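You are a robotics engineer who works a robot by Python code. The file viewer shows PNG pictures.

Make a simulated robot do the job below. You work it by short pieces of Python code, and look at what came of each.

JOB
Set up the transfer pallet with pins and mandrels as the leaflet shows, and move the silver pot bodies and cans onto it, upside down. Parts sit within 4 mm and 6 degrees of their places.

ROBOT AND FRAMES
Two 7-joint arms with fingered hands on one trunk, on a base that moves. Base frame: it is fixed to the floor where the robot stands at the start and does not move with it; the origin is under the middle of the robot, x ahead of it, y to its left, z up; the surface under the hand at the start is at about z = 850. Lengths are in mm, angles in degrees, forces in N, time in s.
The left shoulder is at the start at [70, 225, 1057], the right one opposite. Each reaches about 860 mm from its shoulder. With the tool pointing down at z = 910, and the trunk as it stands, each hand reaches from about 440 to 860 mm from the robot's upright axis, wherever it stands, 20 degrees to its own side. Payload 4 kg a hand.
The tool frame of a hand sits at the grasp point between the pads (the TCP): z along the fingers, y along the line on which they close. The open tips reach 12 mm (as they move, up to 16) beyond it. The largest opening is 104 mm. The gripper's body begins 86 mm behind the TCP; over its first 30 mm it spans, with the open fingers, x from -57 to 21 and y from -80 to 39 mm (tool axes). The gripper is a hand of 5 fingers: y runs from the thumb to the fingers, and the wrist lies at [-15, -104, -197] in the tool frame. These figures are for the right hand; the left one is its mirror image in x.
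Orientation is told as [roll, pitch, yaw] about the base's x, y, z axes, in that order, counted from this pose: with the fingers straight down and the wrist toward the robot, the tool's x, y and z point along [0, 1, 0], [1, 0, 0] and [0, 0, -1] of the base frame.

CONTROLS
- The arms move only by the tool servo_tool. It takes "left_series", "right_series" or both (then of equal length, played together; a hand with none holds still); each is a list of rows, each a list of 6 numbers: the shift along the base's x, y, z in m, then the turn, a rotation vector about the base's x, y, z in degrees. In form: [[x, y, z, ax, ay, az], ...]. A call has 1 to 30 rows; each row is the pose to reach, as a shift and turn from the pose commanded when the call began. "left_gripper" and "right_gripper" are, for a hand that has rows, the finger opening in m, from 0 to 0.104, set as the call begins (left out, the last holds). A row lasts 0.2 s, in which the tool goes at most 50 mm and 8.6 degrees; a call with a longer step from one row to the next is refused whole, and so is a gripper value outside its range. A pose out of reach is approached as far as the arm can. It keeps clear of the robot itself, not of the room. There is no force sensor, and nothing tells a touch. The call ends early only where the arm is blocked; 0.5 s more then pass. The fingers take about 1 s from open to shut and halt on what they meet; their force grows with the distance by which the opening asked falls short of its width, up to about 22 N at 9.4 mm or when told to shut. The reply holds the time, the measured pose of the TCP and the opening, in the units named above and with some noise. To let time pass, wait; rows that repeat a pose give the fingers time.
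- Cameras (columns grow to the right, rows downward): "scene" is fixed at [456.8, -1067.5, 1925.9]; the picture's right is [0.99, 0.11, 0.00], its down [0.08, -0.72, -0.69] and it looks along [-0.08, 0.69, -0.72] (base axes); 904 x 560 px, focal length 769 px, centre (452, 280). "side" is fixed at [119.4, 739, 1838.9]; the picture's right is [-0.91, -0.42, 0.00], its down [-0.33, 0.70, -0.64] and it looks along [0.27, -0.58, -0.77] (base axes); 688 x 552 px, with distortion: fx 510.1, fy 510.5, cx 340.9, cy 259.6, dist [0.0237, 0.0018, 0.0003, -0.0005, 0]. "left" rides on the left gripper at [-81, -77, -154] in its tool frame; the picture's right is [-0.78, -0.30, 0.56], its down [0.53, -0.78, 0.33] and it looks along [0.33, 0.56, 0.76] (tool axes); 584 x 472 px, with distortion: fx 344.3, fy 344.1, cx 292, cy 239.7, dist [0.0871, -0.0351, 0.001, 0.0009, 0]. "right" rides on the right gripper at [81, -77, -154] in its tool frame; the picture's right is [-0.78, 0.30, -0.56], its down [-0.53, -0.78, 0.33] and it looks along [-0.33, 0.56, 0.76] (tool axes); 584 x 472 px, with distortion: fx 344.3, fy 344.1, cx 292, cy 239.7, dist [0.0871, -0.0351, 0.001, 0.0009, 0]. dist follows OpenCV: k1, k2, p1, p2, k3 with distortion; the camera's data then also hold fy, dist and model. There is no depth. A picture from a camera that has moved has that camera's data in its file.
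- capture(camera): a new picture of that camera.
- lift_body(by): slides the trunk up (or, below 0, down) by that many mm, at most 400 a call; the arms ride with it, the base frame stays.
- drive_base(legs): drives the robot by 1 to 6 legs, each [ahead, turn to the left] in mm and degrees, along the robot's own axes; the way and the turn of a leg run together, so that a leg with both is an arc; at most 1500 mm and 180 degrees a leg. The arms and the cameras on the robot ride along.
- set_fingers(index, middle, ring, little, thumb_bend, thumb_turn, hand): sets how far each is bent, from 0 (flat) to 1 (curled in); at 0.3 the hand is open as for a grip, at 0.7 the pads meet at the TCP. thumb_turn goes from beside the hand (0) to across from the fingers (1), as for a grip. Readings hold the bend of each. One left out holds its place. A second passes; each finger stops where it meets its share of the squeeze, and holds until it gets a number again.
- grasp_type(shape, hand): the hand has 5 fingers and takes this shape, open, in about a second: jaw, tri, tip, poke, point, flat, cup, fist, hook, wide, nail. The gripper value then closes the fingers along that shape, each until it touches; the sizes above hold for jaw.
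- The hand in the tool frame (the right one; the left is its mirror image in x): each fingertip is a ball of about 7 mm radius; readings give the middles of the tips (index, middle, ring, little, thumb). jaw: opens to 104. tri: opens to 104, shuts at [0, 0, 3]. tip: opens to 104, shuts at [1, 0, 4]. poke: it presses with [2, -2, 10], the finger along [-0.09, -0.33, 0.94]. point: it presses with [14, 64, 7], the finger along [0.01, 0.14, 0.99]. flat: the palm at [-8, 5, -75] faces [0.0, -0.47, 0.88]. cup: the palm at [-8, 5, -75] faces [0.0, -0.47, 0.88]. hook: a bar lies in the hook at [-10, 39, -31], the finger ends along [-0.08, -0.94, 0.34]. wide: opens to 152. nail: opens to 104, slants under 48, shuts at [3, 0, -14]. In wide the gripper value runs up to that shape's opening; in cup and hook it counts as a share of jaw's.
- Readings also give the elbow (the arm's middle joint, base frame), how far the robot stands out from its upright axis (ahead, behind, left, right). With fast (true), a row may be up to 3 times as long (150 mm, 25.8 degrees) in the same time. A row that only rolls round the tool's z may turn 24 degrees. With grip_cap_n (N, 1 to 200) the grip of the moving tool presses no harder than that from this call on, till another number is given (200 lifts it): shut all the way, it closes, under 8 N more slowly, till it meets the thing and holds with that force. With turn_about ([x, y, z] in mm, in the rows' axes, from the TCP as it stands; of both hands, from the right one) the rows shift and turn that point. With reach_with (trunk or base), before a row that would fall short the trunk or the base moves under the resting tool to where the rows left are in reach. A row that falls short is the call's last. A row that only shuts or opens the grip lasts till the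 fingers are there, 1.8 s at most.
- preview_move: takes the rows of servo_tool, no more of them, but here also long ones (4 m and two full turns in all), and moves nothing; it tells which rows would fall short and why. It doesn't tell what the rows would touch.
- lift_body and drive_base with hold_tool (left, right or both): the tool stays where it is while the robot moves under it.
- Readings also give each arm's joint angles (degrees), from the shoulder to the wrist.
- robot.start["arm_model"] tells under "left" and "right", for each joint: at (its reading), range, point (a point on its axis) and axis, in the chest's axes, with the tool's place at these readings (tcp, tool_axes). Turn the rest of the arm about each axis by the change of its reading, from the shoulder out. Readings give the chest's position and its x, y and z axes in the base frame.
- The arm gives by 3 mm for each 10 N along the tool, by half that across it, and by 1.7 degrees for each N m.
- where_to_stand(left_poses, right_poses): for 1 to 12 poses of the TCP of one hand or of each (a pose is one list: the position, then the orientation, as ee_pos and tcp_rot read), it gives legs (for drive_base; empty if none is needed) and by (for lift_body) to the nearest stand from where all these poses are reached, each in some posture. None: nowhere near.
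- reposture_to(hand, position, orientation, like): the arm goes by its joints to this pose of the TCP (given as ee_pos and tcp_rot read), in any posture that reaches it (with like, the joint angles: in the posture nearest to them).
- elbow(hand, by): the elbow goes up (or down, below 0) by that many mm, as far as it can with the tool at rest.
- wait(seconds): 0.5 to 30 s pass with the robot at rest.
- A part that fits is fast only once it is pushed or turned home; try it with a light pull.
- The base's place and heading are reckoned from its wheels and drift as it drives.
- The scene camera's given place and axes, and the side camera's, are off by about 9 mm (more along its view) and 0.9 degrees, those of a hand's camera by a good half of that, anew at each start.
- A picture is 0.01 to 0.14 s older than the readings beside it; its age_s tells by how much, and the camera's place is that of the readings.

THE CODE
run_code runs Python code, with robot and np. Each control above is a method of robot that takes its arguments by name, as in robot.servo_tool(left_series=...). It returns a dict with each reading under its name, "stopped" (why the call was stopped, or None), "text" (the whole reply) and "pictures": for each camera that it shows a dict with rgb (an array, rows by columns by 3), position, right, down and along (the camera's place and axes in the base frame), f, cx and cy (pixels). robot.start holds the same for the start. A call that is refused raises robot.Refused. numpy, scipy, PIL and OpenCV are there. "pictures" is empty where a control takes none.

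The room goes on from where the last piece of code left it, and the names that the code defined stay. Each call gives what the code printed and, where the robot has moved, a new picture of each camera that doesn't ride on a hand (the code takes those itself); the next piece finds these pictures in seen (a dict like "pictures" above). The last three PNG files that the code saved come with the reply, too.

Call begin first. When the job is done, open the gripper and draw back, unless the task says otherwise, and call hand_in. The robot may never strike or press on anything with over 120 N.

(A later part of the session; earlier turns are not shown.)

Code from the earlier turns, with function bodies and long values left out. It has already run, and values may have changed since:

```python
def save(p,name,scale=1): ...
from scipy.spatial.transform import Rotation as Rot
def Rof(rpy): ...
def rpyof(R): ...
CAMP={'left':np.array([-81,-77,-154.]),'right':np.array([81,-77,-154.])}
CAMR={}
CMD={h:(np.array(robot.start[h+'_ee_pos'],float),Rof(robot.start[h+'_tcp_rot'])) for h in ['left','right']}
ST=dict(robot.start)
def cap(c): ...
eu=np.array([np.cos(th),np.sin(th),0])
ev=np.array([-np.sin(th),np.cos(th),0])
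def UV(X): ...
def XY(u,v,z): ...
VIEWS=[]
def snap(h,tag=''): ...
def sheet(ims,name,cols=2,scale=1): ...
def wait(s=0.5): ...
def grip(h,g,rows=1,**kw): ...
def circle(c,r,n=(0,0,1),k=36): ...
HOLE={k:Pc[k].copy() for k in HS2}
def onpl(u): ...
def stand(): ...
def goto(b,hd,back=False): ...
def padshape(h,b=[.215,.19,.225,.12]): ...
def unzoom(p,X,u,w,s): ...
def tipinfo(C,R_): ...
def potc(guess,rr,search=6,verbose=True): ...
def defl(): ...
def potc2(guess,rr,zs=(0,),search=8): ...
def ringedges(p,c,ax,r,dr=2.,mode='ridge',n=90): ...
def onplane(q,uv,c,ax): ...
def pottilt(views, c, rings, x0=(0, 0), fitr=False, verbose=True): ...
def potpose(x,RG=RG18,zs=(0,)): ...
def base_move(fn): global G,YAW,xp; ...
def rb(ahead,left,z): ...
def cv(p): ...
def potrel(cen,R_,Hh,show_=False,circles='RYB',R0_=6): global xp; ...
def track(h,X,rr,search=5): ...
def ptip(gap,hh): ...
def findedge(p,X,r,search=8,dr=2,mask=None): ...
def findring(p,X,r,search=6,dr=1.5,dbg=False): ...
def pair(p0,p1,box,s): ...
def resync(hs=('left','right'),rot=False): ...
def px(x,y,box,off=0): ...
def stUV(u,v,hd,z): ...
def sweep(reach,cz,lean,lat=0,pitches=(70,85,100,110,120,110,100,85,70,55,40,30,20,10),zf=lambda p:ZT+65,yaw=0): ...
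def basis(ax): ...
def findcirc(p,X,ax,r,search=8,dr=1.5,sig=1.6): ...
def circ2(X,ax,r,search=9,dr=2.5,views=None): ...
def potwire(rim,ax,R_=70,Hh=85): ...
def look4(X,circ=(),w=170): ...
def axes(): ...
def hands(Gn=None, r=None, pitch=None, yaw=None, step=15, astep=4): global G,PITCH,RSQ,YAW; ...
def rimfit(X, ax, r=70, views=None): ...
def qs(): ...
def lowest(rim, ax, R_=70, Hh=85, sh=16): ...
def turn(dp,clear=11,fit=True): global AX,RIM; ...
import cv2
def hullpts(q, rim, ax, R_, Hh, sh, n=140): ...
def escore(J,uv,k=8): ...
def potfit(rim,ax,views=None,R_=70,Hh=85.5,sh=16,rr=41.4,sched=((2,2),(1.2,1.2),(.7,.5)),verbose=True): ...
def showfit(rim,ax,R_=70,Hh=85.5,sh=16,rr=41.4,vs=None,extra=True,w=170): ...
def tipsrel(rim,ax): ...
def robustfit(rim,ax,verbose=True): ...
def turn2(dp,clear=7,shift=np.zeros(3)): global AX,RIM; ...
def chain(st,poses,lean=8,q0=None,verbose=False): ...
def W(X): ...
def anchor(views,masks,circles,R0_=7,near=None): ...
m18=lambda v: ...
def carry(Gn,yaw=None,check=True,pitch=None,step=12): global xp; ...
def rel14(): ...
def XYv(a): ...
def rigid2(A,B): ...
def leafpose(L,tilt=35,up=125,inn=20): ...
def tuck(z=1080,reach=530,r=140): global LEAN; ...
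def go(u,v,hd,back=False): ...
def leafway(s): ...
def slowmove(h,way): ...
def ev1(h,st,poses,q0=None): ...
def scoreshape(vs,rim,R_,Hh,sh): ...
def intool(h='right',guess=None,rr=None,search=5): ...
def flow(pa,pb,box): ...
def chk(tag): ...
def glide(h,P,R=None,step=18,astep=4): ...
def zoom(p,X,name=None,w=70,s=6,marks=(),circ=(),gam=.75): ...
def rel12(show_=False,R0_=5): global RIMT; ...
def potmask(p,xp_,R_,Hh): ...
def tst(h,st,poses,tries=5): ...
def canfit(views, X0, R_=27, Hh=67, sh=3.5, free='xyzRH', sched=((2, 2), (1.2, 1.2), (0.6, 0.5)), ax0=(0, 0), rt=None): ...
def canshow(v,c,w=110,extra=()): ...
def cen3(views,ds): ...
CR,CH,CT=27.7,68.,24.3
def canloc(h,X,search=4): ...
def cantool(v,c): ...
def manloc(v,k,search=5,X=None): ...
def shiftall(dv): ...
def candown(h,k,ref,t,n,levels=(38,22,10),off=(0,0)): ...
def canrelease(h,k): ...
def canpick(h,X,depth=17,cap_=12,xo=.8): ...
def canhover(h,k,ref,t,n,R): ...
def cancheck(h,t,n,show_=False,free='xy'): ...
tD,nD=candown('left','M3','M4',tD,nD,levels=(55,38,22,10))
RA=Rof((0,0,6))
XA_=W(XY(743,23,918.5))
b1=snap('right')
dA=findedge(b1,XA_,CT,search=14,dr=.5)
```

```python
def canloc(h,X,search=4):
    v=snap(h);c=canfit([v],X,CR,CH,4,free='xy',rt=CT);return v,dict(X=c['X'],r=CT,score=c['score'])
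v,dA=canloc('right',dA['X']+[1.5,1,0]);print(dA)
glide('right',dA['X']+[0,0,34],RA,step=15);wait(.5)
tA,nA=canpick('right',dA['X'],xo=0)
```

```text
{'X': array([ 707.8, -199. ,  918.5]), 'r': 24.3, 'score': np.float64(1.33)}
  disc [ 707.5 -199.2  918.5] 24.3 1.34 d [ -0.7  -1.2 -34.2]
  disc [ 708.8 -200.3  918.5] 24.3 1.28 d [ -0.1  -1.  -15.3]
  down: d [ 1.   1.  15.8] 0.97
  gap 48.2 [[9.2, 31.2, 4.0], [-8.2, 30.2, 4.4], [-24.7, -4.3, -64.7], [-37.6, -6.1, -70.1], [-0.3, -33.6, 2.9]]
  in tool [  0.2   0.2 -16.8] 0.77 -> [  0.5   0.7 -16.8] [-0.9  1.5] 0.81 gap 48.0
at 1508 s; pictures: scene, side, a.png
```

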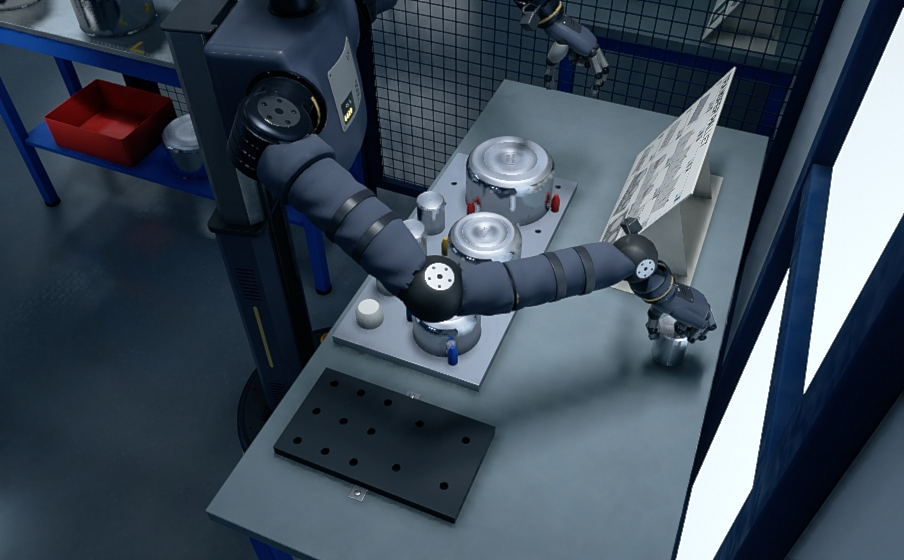

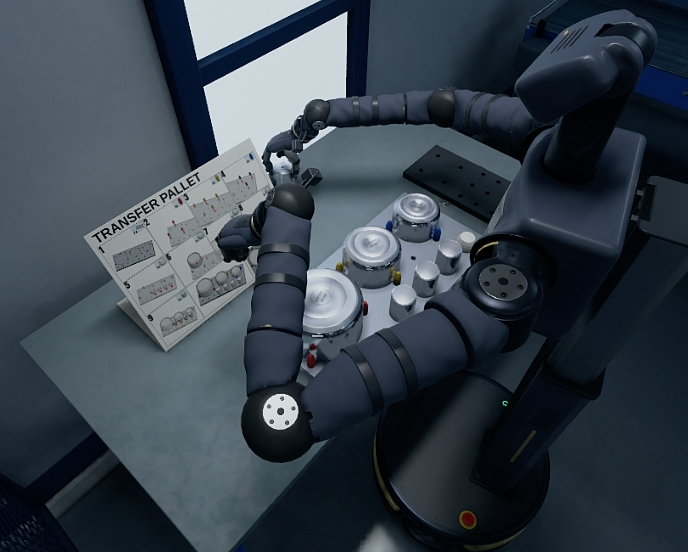

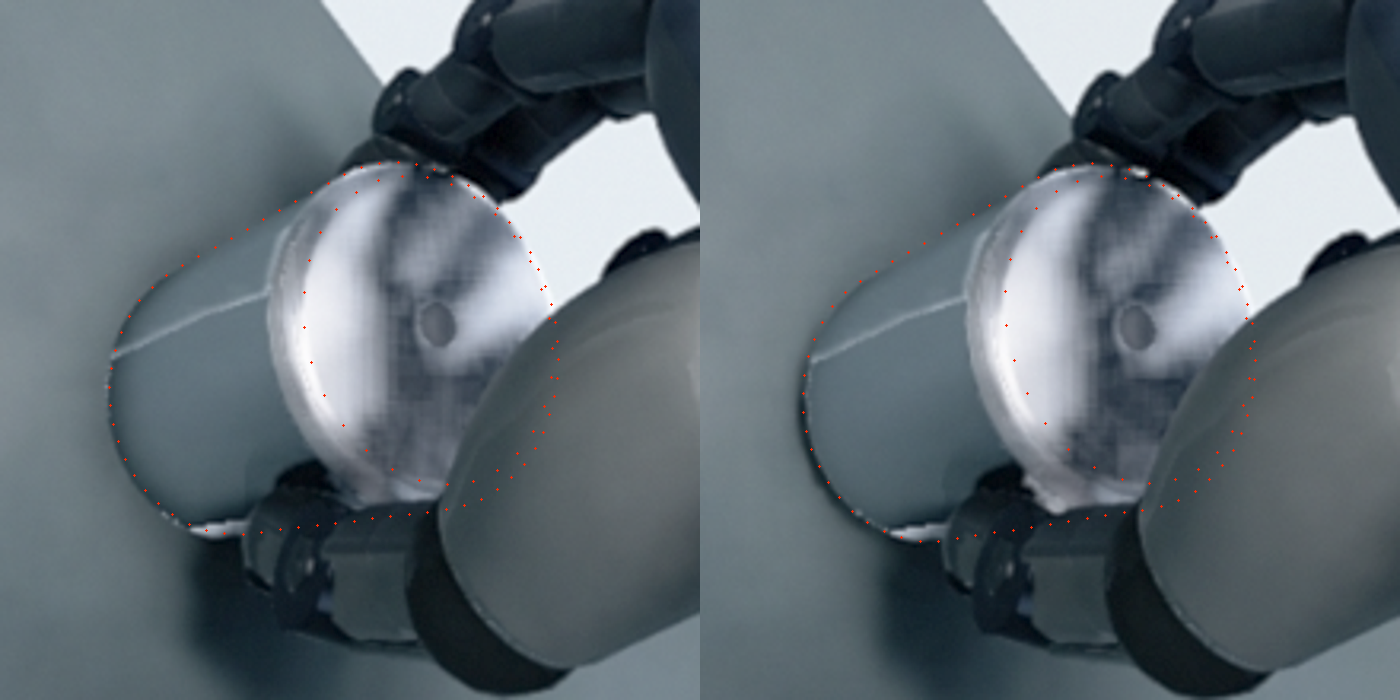

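```python
nA=np.array([0,0,-1.]);tA=np.array([.3,.3,-16.8])
glide('right',CMD['right'][0]+[0,0,90]-20*ev-15*eu,step=14);cancheck('right',tA,nA)
glide('right',rb(520,-190,1075),Rof((0,0,stand()[2])));cancheck('right',tA,nA)
base_move(lambda:robot.drive_base(legs=[[-270,0],[0,-12]]));resync(rot=True)
RM4=Rof((0,0,-16))
print(ev1('right',stand(),[(HOLE['M4']+[0,0,z],(0,0,-16)) for z in (200,120,50)]))
tA,nA=canhover('right','M4',None,tA,nA,RM4)
vh=VIEWS[-2];save(np.hstack([vh['rgb'],VIEWS[-1]['rgb']]),'b.png')
```

```text
in tool top [0.8, -0.3, -16.8] rim [0.8, -0.3, 51.2] tilt [0.0, -0.0] 0.76 gap 48.0
  in tool top [-0.0, 0.2, -16.8] rim [-0.0, 0.2, 51.2] tilt [0.0, -0.0] 0.68 gap 47.8
stopped None (-258.4, 77.3, -16.0, 1256.1) G [ 251.3  -68.  1026.1] yaw -11.900000000000006
([19, 21, 25], [60.0, 43.0, -83.0, 119.0, 28.0, -80.0, 79.0])
  in tool top [0.9, -0.4, -16.8] rim [0.9, -0.4, 51.2] tilt [0.0, -0.0] 0.77 gap 46.8
  in tool top [0.8, -0.4, -16.8] rim [0.8, -0.4, 51.2] tilt [0.0, -0.0] 0.88 gap 46.9
M4 [ 0.6  1.6 32.6] 0.99 18.1 {'n': 178, 'top': 60, 'med': 0.12, 'mean': 0.02}
  in tool top [1.6, -0.1, -16.8] rim [1.6, -0.1, 51.2] tilt [0.0, -0.0] 0.8 gap 46.9
M4 [-0.2  0.7 32.5] 0.23 18.32 {'n': 126, 'top': 34, 'med': 0.18, 'mean': 0.08}
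rim [-0.5 -0.2 81.6] [64.4, 43.0, -73.1, 124.4, 38.2, -89.9, 74.3]
at 1522 s; pictures: scene, side, a.png, b.png
```

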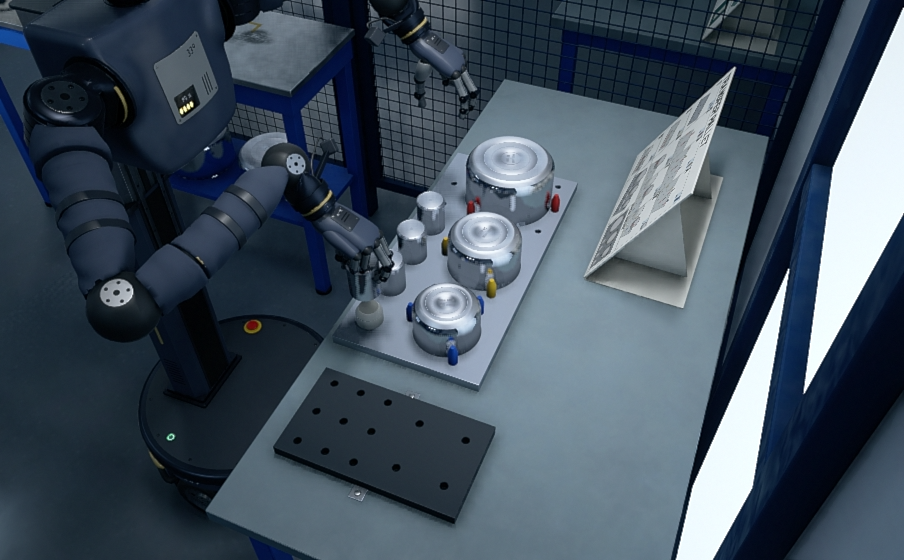

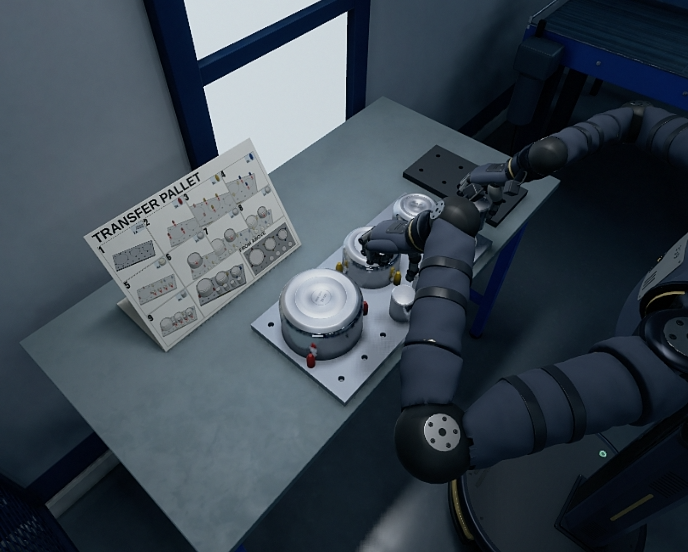

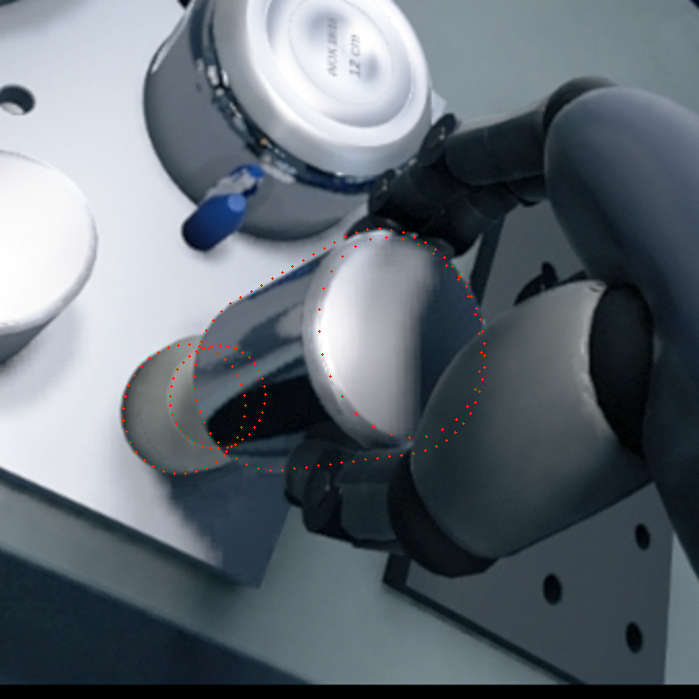

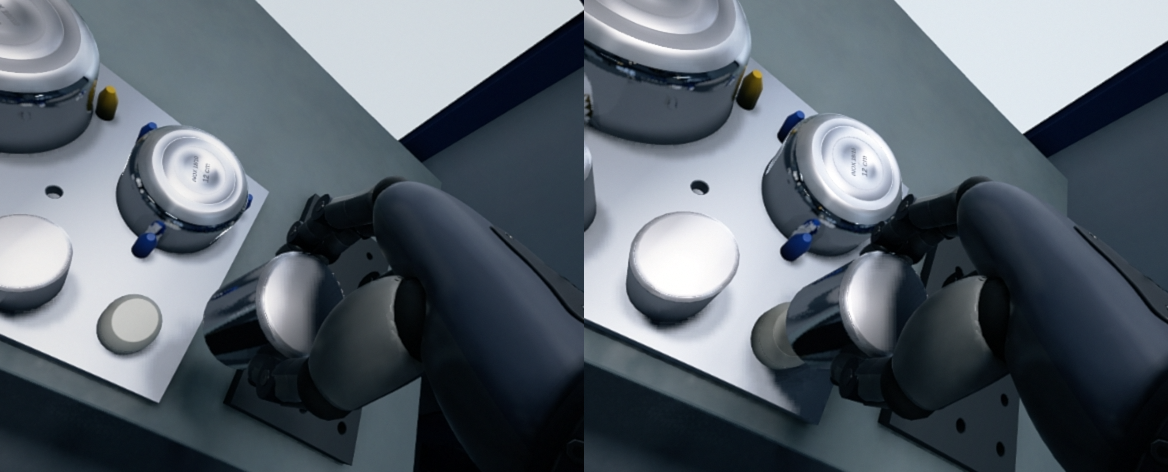

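```python
tA,nA=candown('right','M4',None,tA,nA,levels=(55,38,22,10),off=(-.2,.7))
```

```text
in tool top [1.9, -0.4, -16.8] rim [1.9, -0.4, 51.2] tilt [0.0, -0.0] 0.8 gap 46.9
   ref [-0.2, 0.7, 0.0] rim-place [-0.6, -0.5, 81.6]
  in tool top [0.9, -0.6, -16.8] rim [0.9, -0.6, 51.2] tilt [0.0, -0.0] 0.76 gap 47.2
   ref [-0.2, 0.7, 0.0] rim-place [-0.3, -1.1, 56.1]
  in tool top [1.3, -0.4, -16.8] rim [1.3, -0.4, 51.2] tilt [0.0, -0.0] 0.82 gap 47.2
   ref [-0.2, 0.7, 0.0] rim-place [-0.1, -0.4, 38.8]
  in tool top [1.4, -0.2, -16.8] rim [1.4, -0.2, 51.2] tilt [0.0, -0.0] 0.85 gap 47.2
   ref [-0.2, 0.7, 0.0] rim-place [1.2, 1.2, 21.4]
  in tool top [0.9, -0.2, -16.8] rim [0.9, -0.2, 51.2] tilt [0.0, -0.0] 0.86 gap 47.2
   ref [-0.2, 0.7, 0.0] rim-place [0.6, 1.4, 10.0]
  in tool top [0.9, -0.1, -16.8] rim [0.9, -0.1, 51.2] tilt [0.0, -0.0] 0.94 gap 47.2
   rim-place [-0.2, -0.4, 2.3] hand-cmd [-0.8, -0.5, 3.1]
at 1532 s; pictures: scene, side, a.png
```

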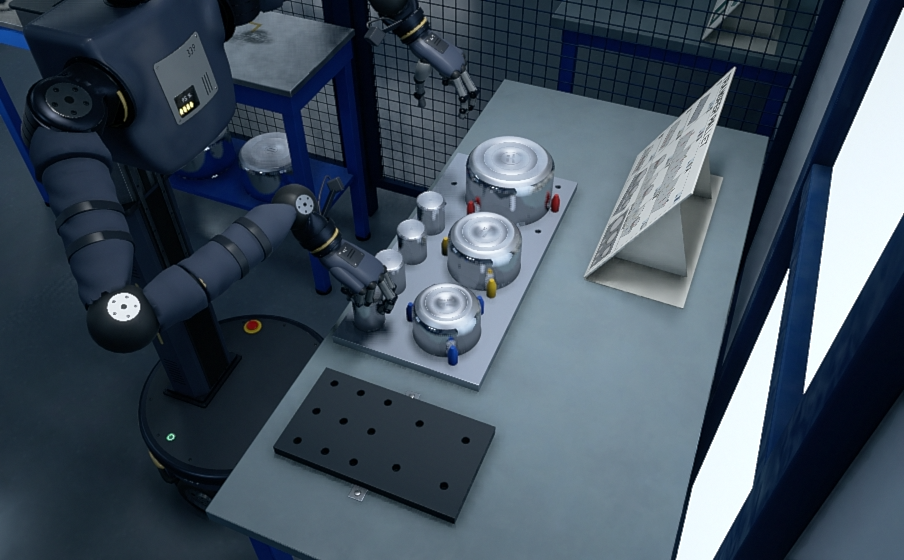

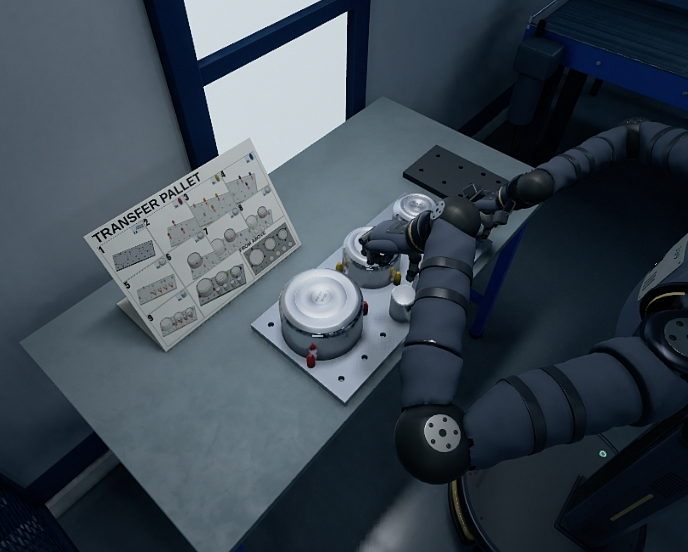

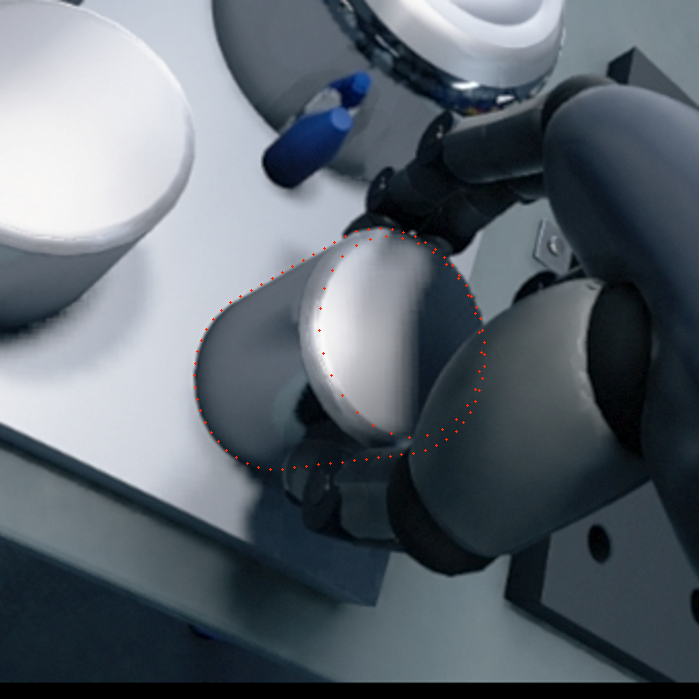

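```python
canrelease('right','M4')
glide('right',rb(520,-200,1120));wait(1)
a,b=snap('left'),snap('right');save(cv2.resize(np.hstack([a['rgb'],b['rgb']]),None,fx=1.5,fy=1.5,interpolation=cv2.INTER_CUBIC),'b.png')
```

```text
[([-0.2, -2.8, 0.0], np.float64(26.4), np.float64(0.81)), ([-1.1, -1.5, 0.0], np.float64(25.0), np.float64(0.67))]
top-place [-1.6, 0.2, 5.5] tilt [-1.3, 0.0] 1.34
at 1543 s; pictures: scene, side, a.png, b.png
```

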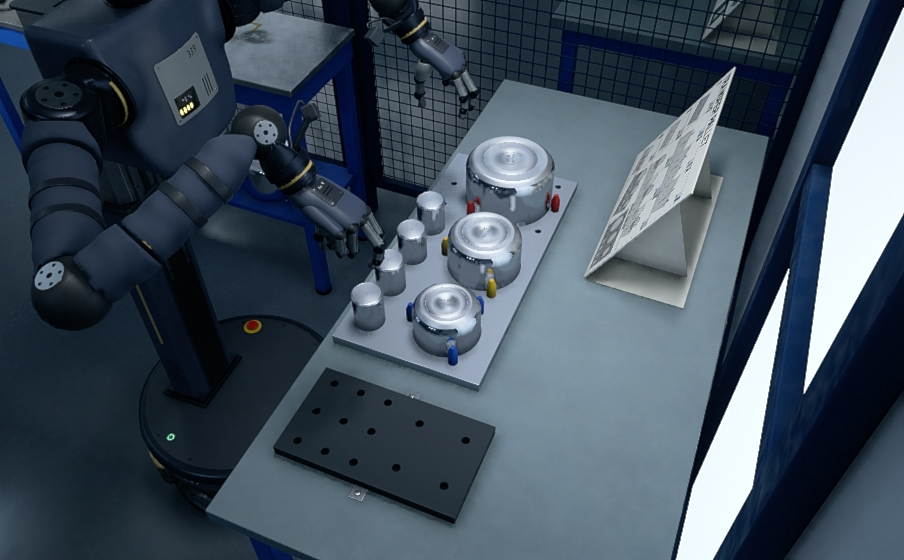

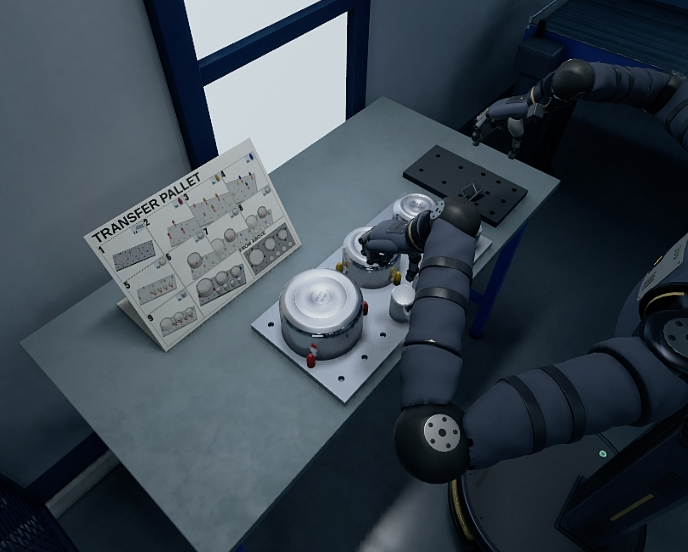

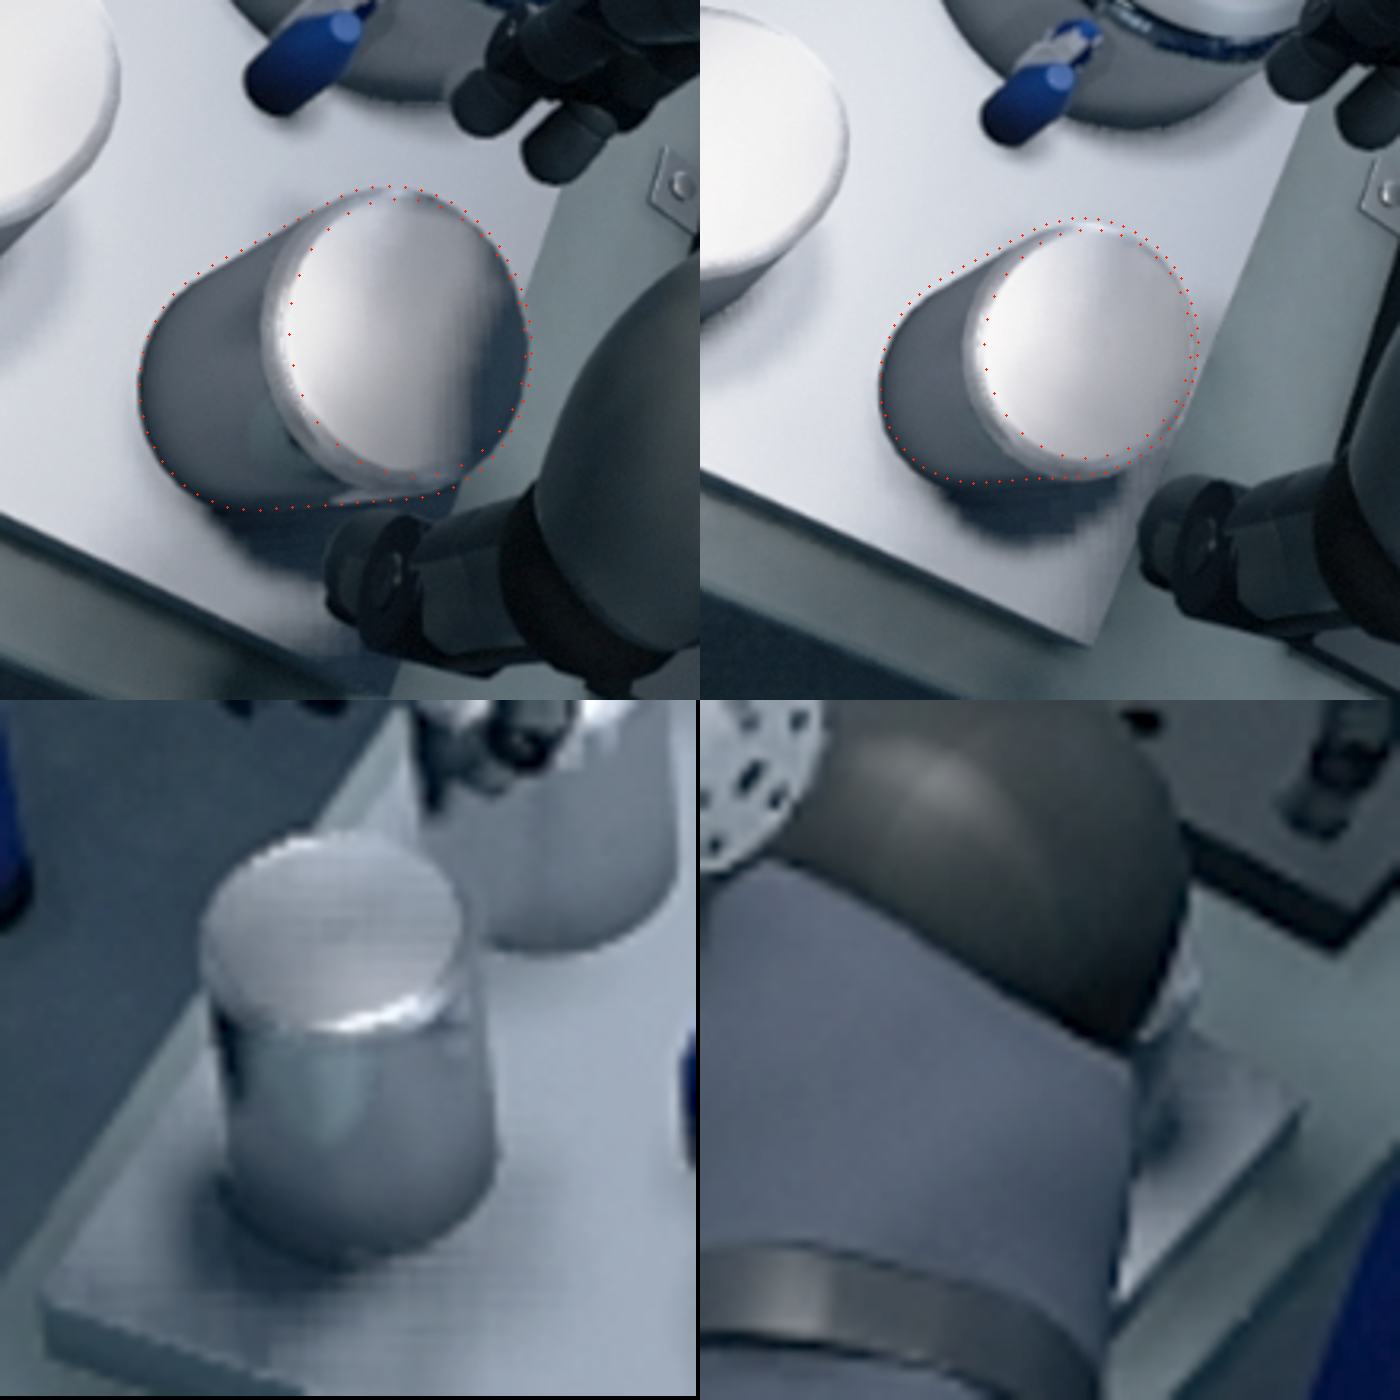

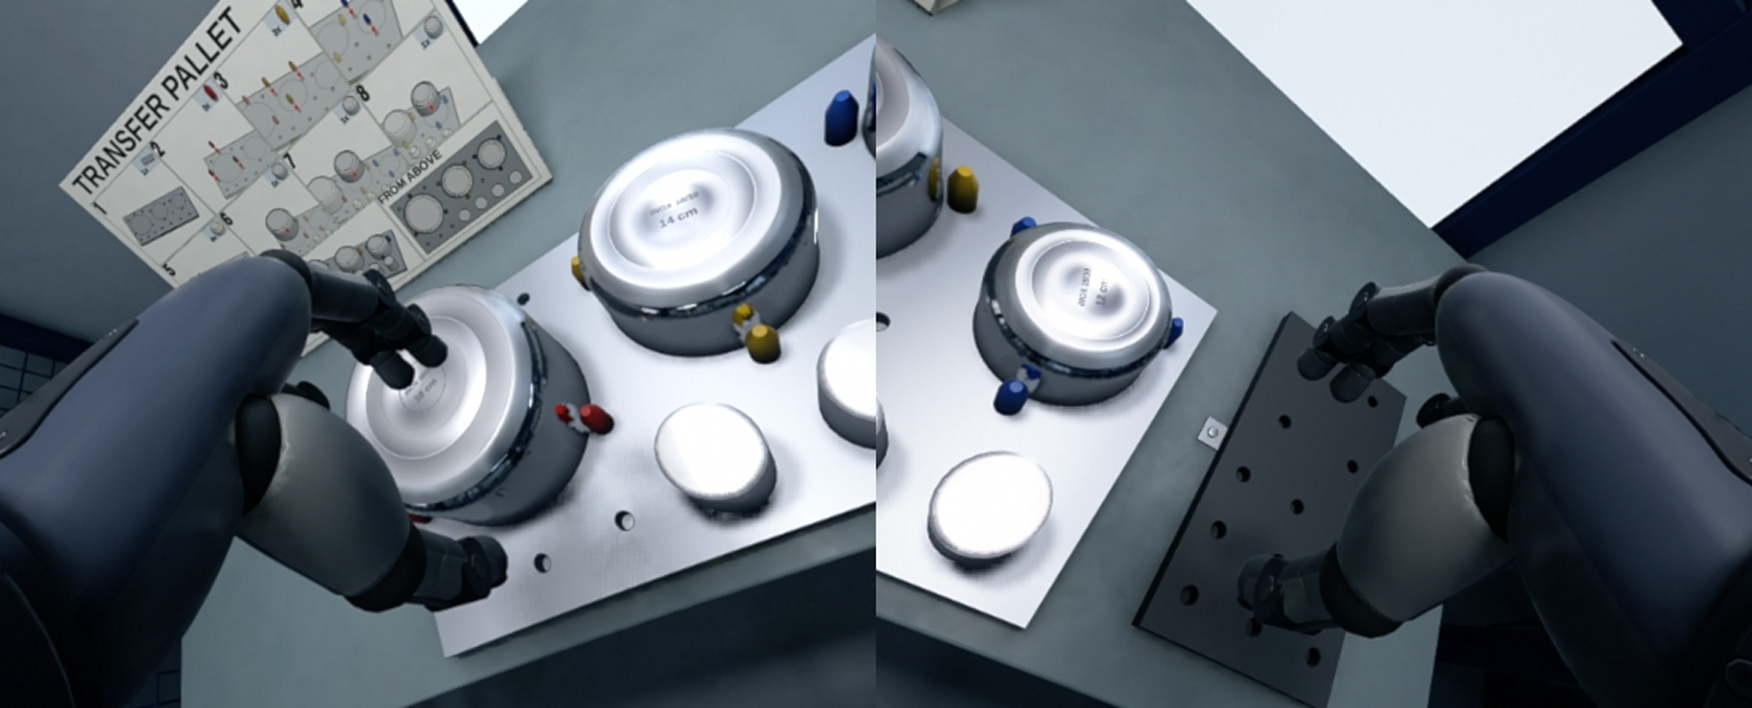

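```python
base_move(lambda:robot.drive_base(legs=[[-290,0]]));resync(rot=True)
RL=Rot.from_euler('z',-16+12,degrees=True).as_matrix()@Rot.from_euler('y',-32,degrees=True).as_matrix()@Rof((0,0,0))
def campose(h,C,R): return C-R@CAMP[h]
for vv,zz in ((-100,950),(30,950)):
    P=campose('right',W(XY(-70,vv,zz)),RL);print(UV(P),np.round(RL@CAMR['right'][:,2],2).tolist(),ev1('right',stand(),[(P+[0,0,100],rpyof(RL)),(P,rpyof(RL))]))
print(UV(CMD['left'][0]),UV(CMD['right'][0]))
```

```text
stopped None (-538.4, 155.5, -15.9, 1256.1) G [ -28.4   11.1 1025.6] yaw -11.800000000000006
[  82.3 -153.9  860.2] [0.85, -0.39, -0.35] ([41, 54], [26.0, 33.0, -47.0, 90.0, -12.0, -31.0, 59.0])
[ 84.  -24.  860.2] [0.85, -0.39, -0.35] ([47, 41], [34.0, 18.0, -59.0, 84.0, -23.0, -43.0, 68.0])
[ -55.6  222.  1108.4] [ -39.9 -197.9 1120.1]
at 1547 s; pictures: scene, side
```

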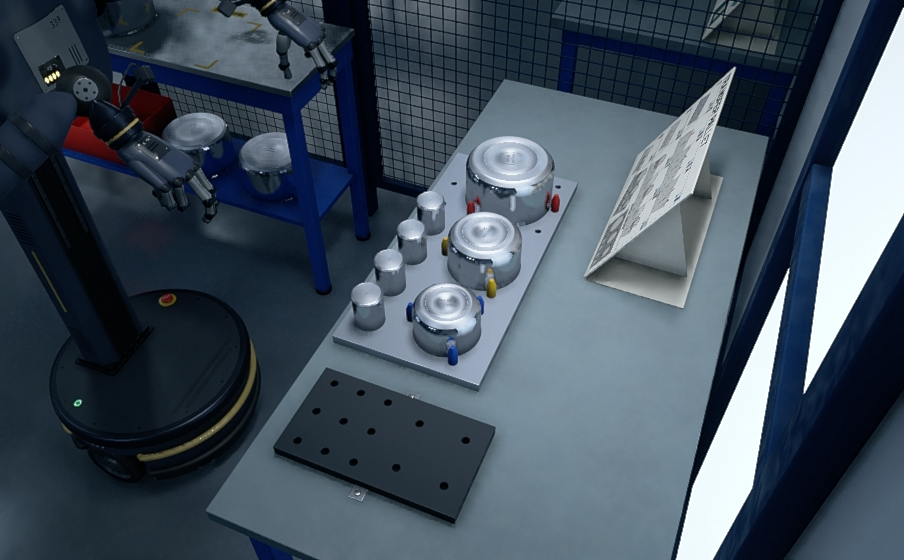

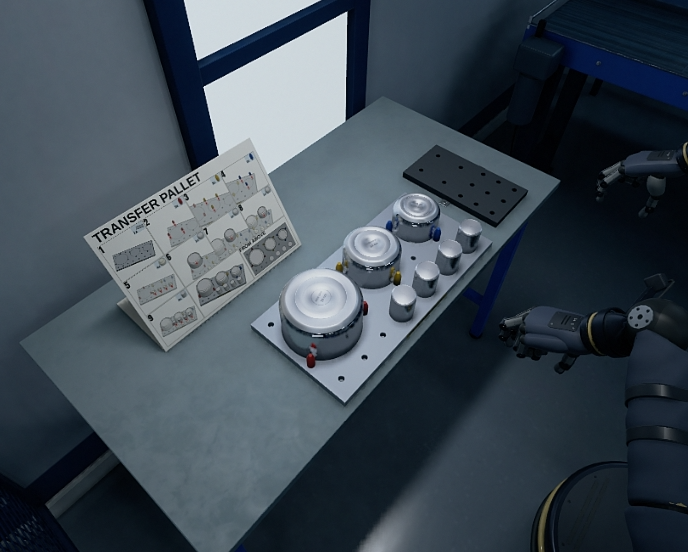

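```python
SF={k:[cap(k) for _ in range(1)][0] for k in ('scene','side')}
grip('right',20)
P=campose('right',W(XY(-60,-130,945)),RL)
glide('right',P+[0,0,110]-60*eu,RL,step=22);glide('right',P,RL);wait(1);l1=snap('right')
P=campose('right',W(XY(-60,40,945)),RL);glide('right',P,RL);wait(1);l2=snap('right')
up=lambda p:(255*(cv2.resize(p['rgb'],None,fx=2.6,fy=2.6,interpolation=cv2.INTER_CUBIC)/255.)**.75).astype('u1')
save(up(l1),'a.png');save(up(l2),'b.png')
```

```text
at 1558 s; pictures: scene, side, a.png, b.png
```

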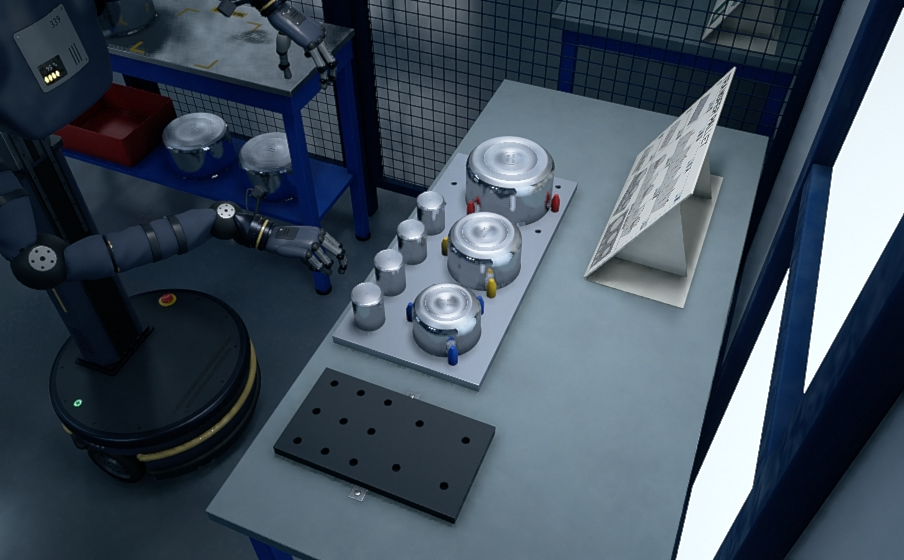

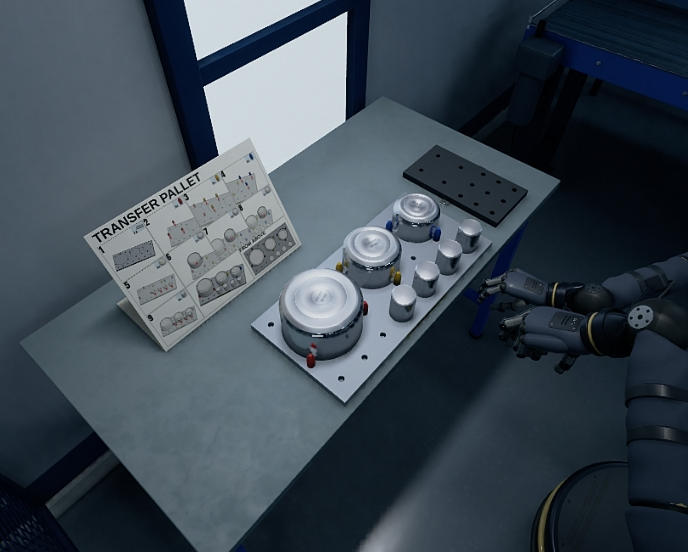

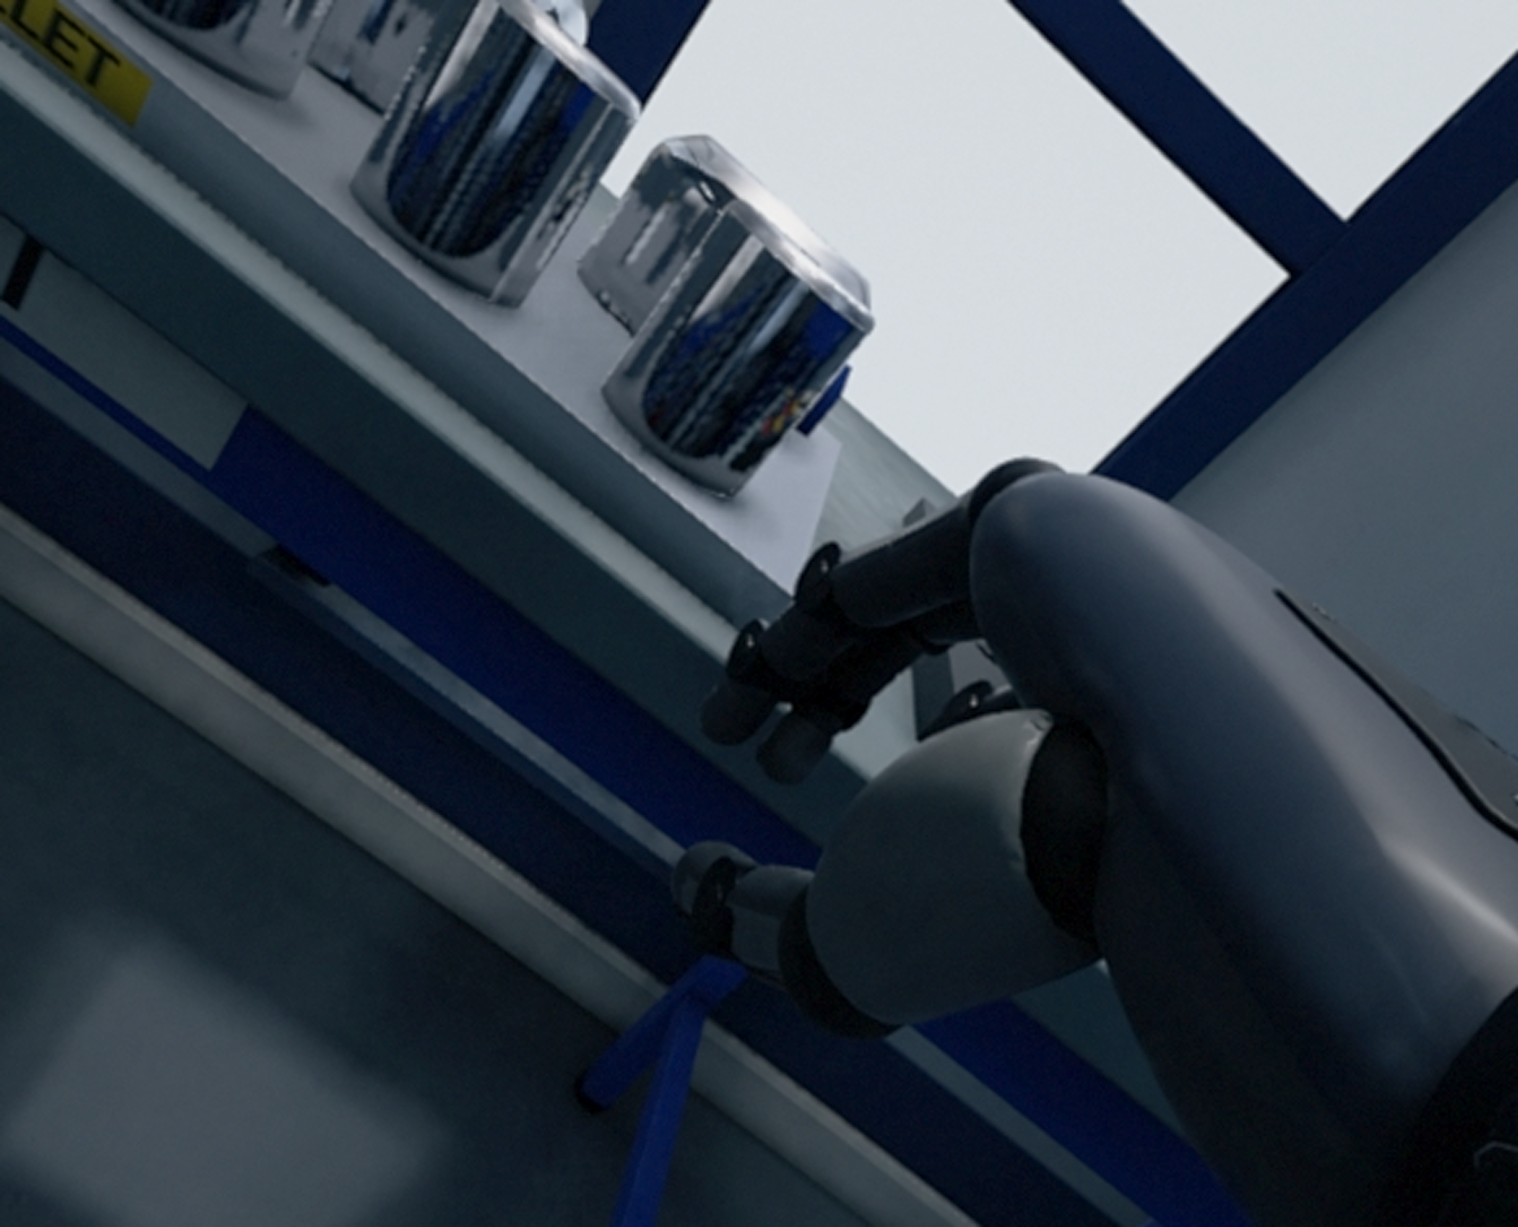

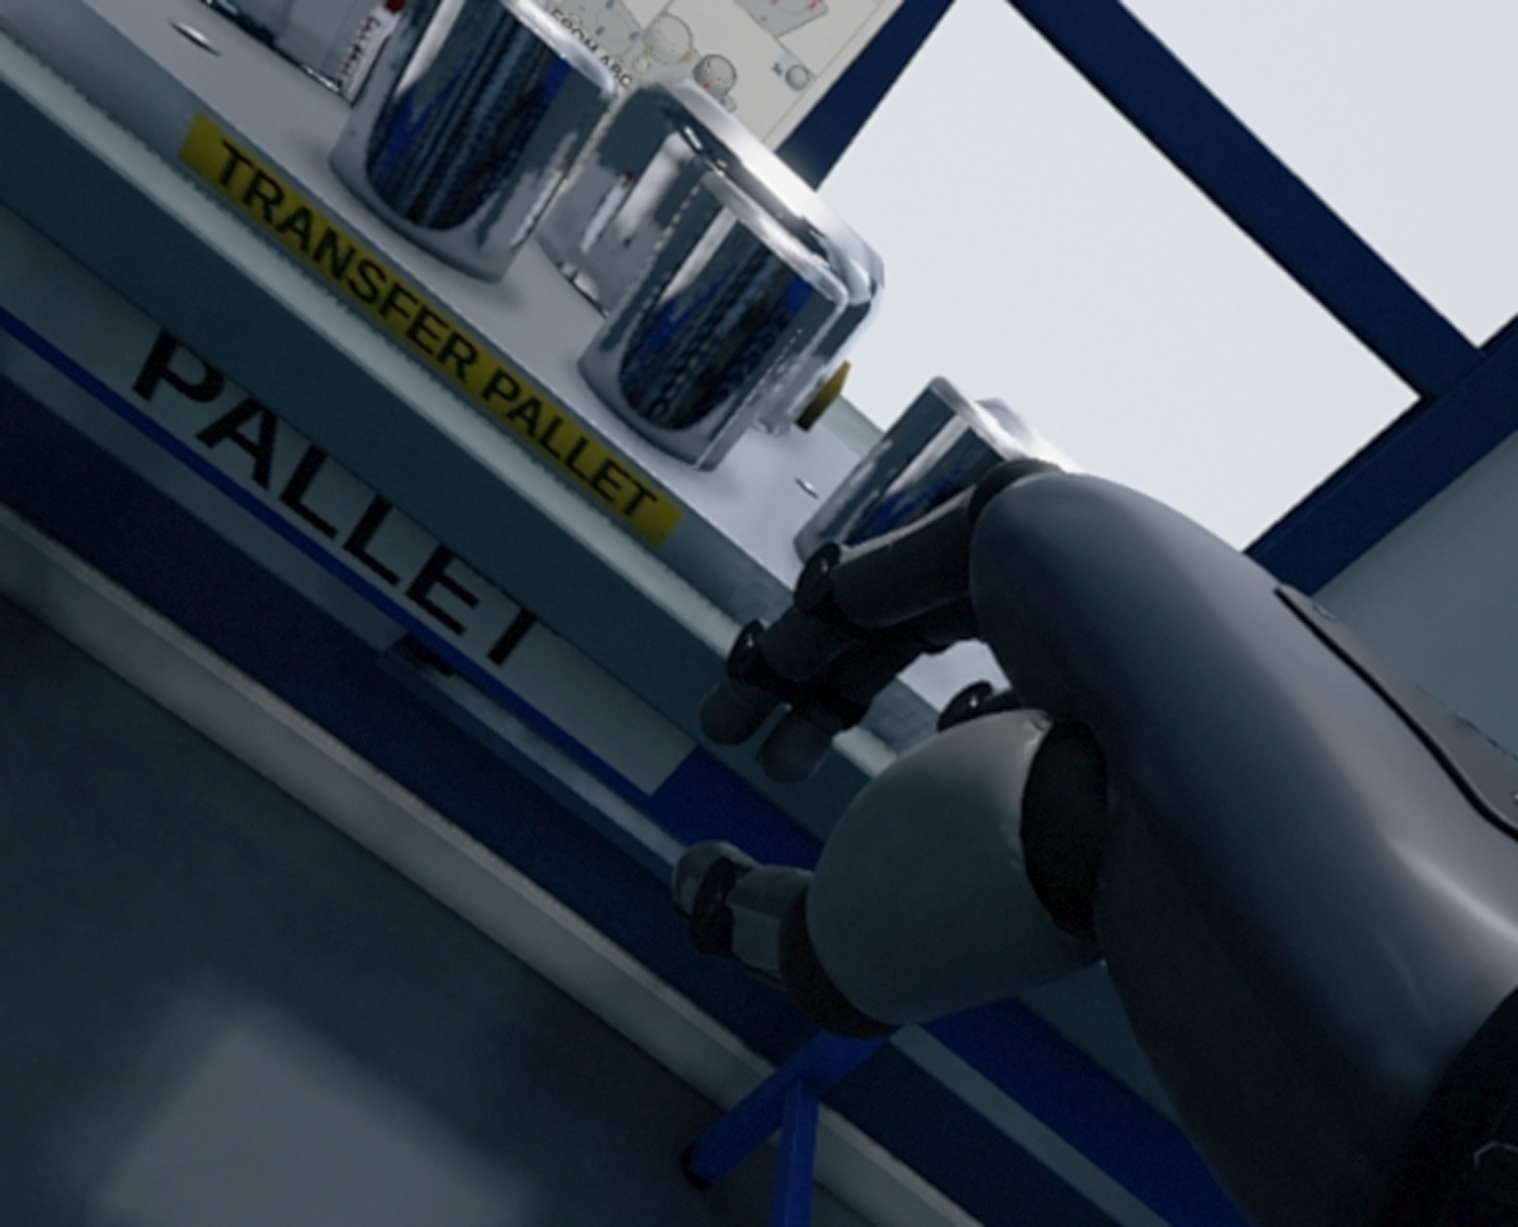

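```python
glide('right',CMD['right'][0]+[0,0,110]-60*eu);glide('right',rb(520,-200,1130),Rof((0,0,stand()[2])),step=22);grip('right',70)
base_move(lambda:robot.drive_base(legs=[[400,0]]));resync(rot=True)
print(UV(np.r_[stand()[:2],0]))
FV=[]
def look(h,u,v,z,yaw):
    glide(h,W(XY(u,v,z)),Rof((0,0,yaw)),step=22);wait(1);FV.append(snap(h));return FV[-1]
look('left',370,380,1120,-16);look('left',440,330,1150,-16);look('left',370,220,1130,-16);look('left',350,380,1120,-16)
look('right',380,-170,1100,-16);look('right',400,-20,1130,-16);look('right',350,-200,1130,-16)
sheet([cv2.resize(v['rgb'],(730,590)) for v in (FV[0],FV[1],FV[2],FV[4],FV[5],FV[6])],'a.png')
```

```text
stopped None (-152.4, 54.6, -15.9, 1256.6) G [ 357.6  -89.8 1026.1] yaw -11.800000000000006
[-161.5   11.     0. ]
at 1589 s; pictures: scene, side, a.png
```

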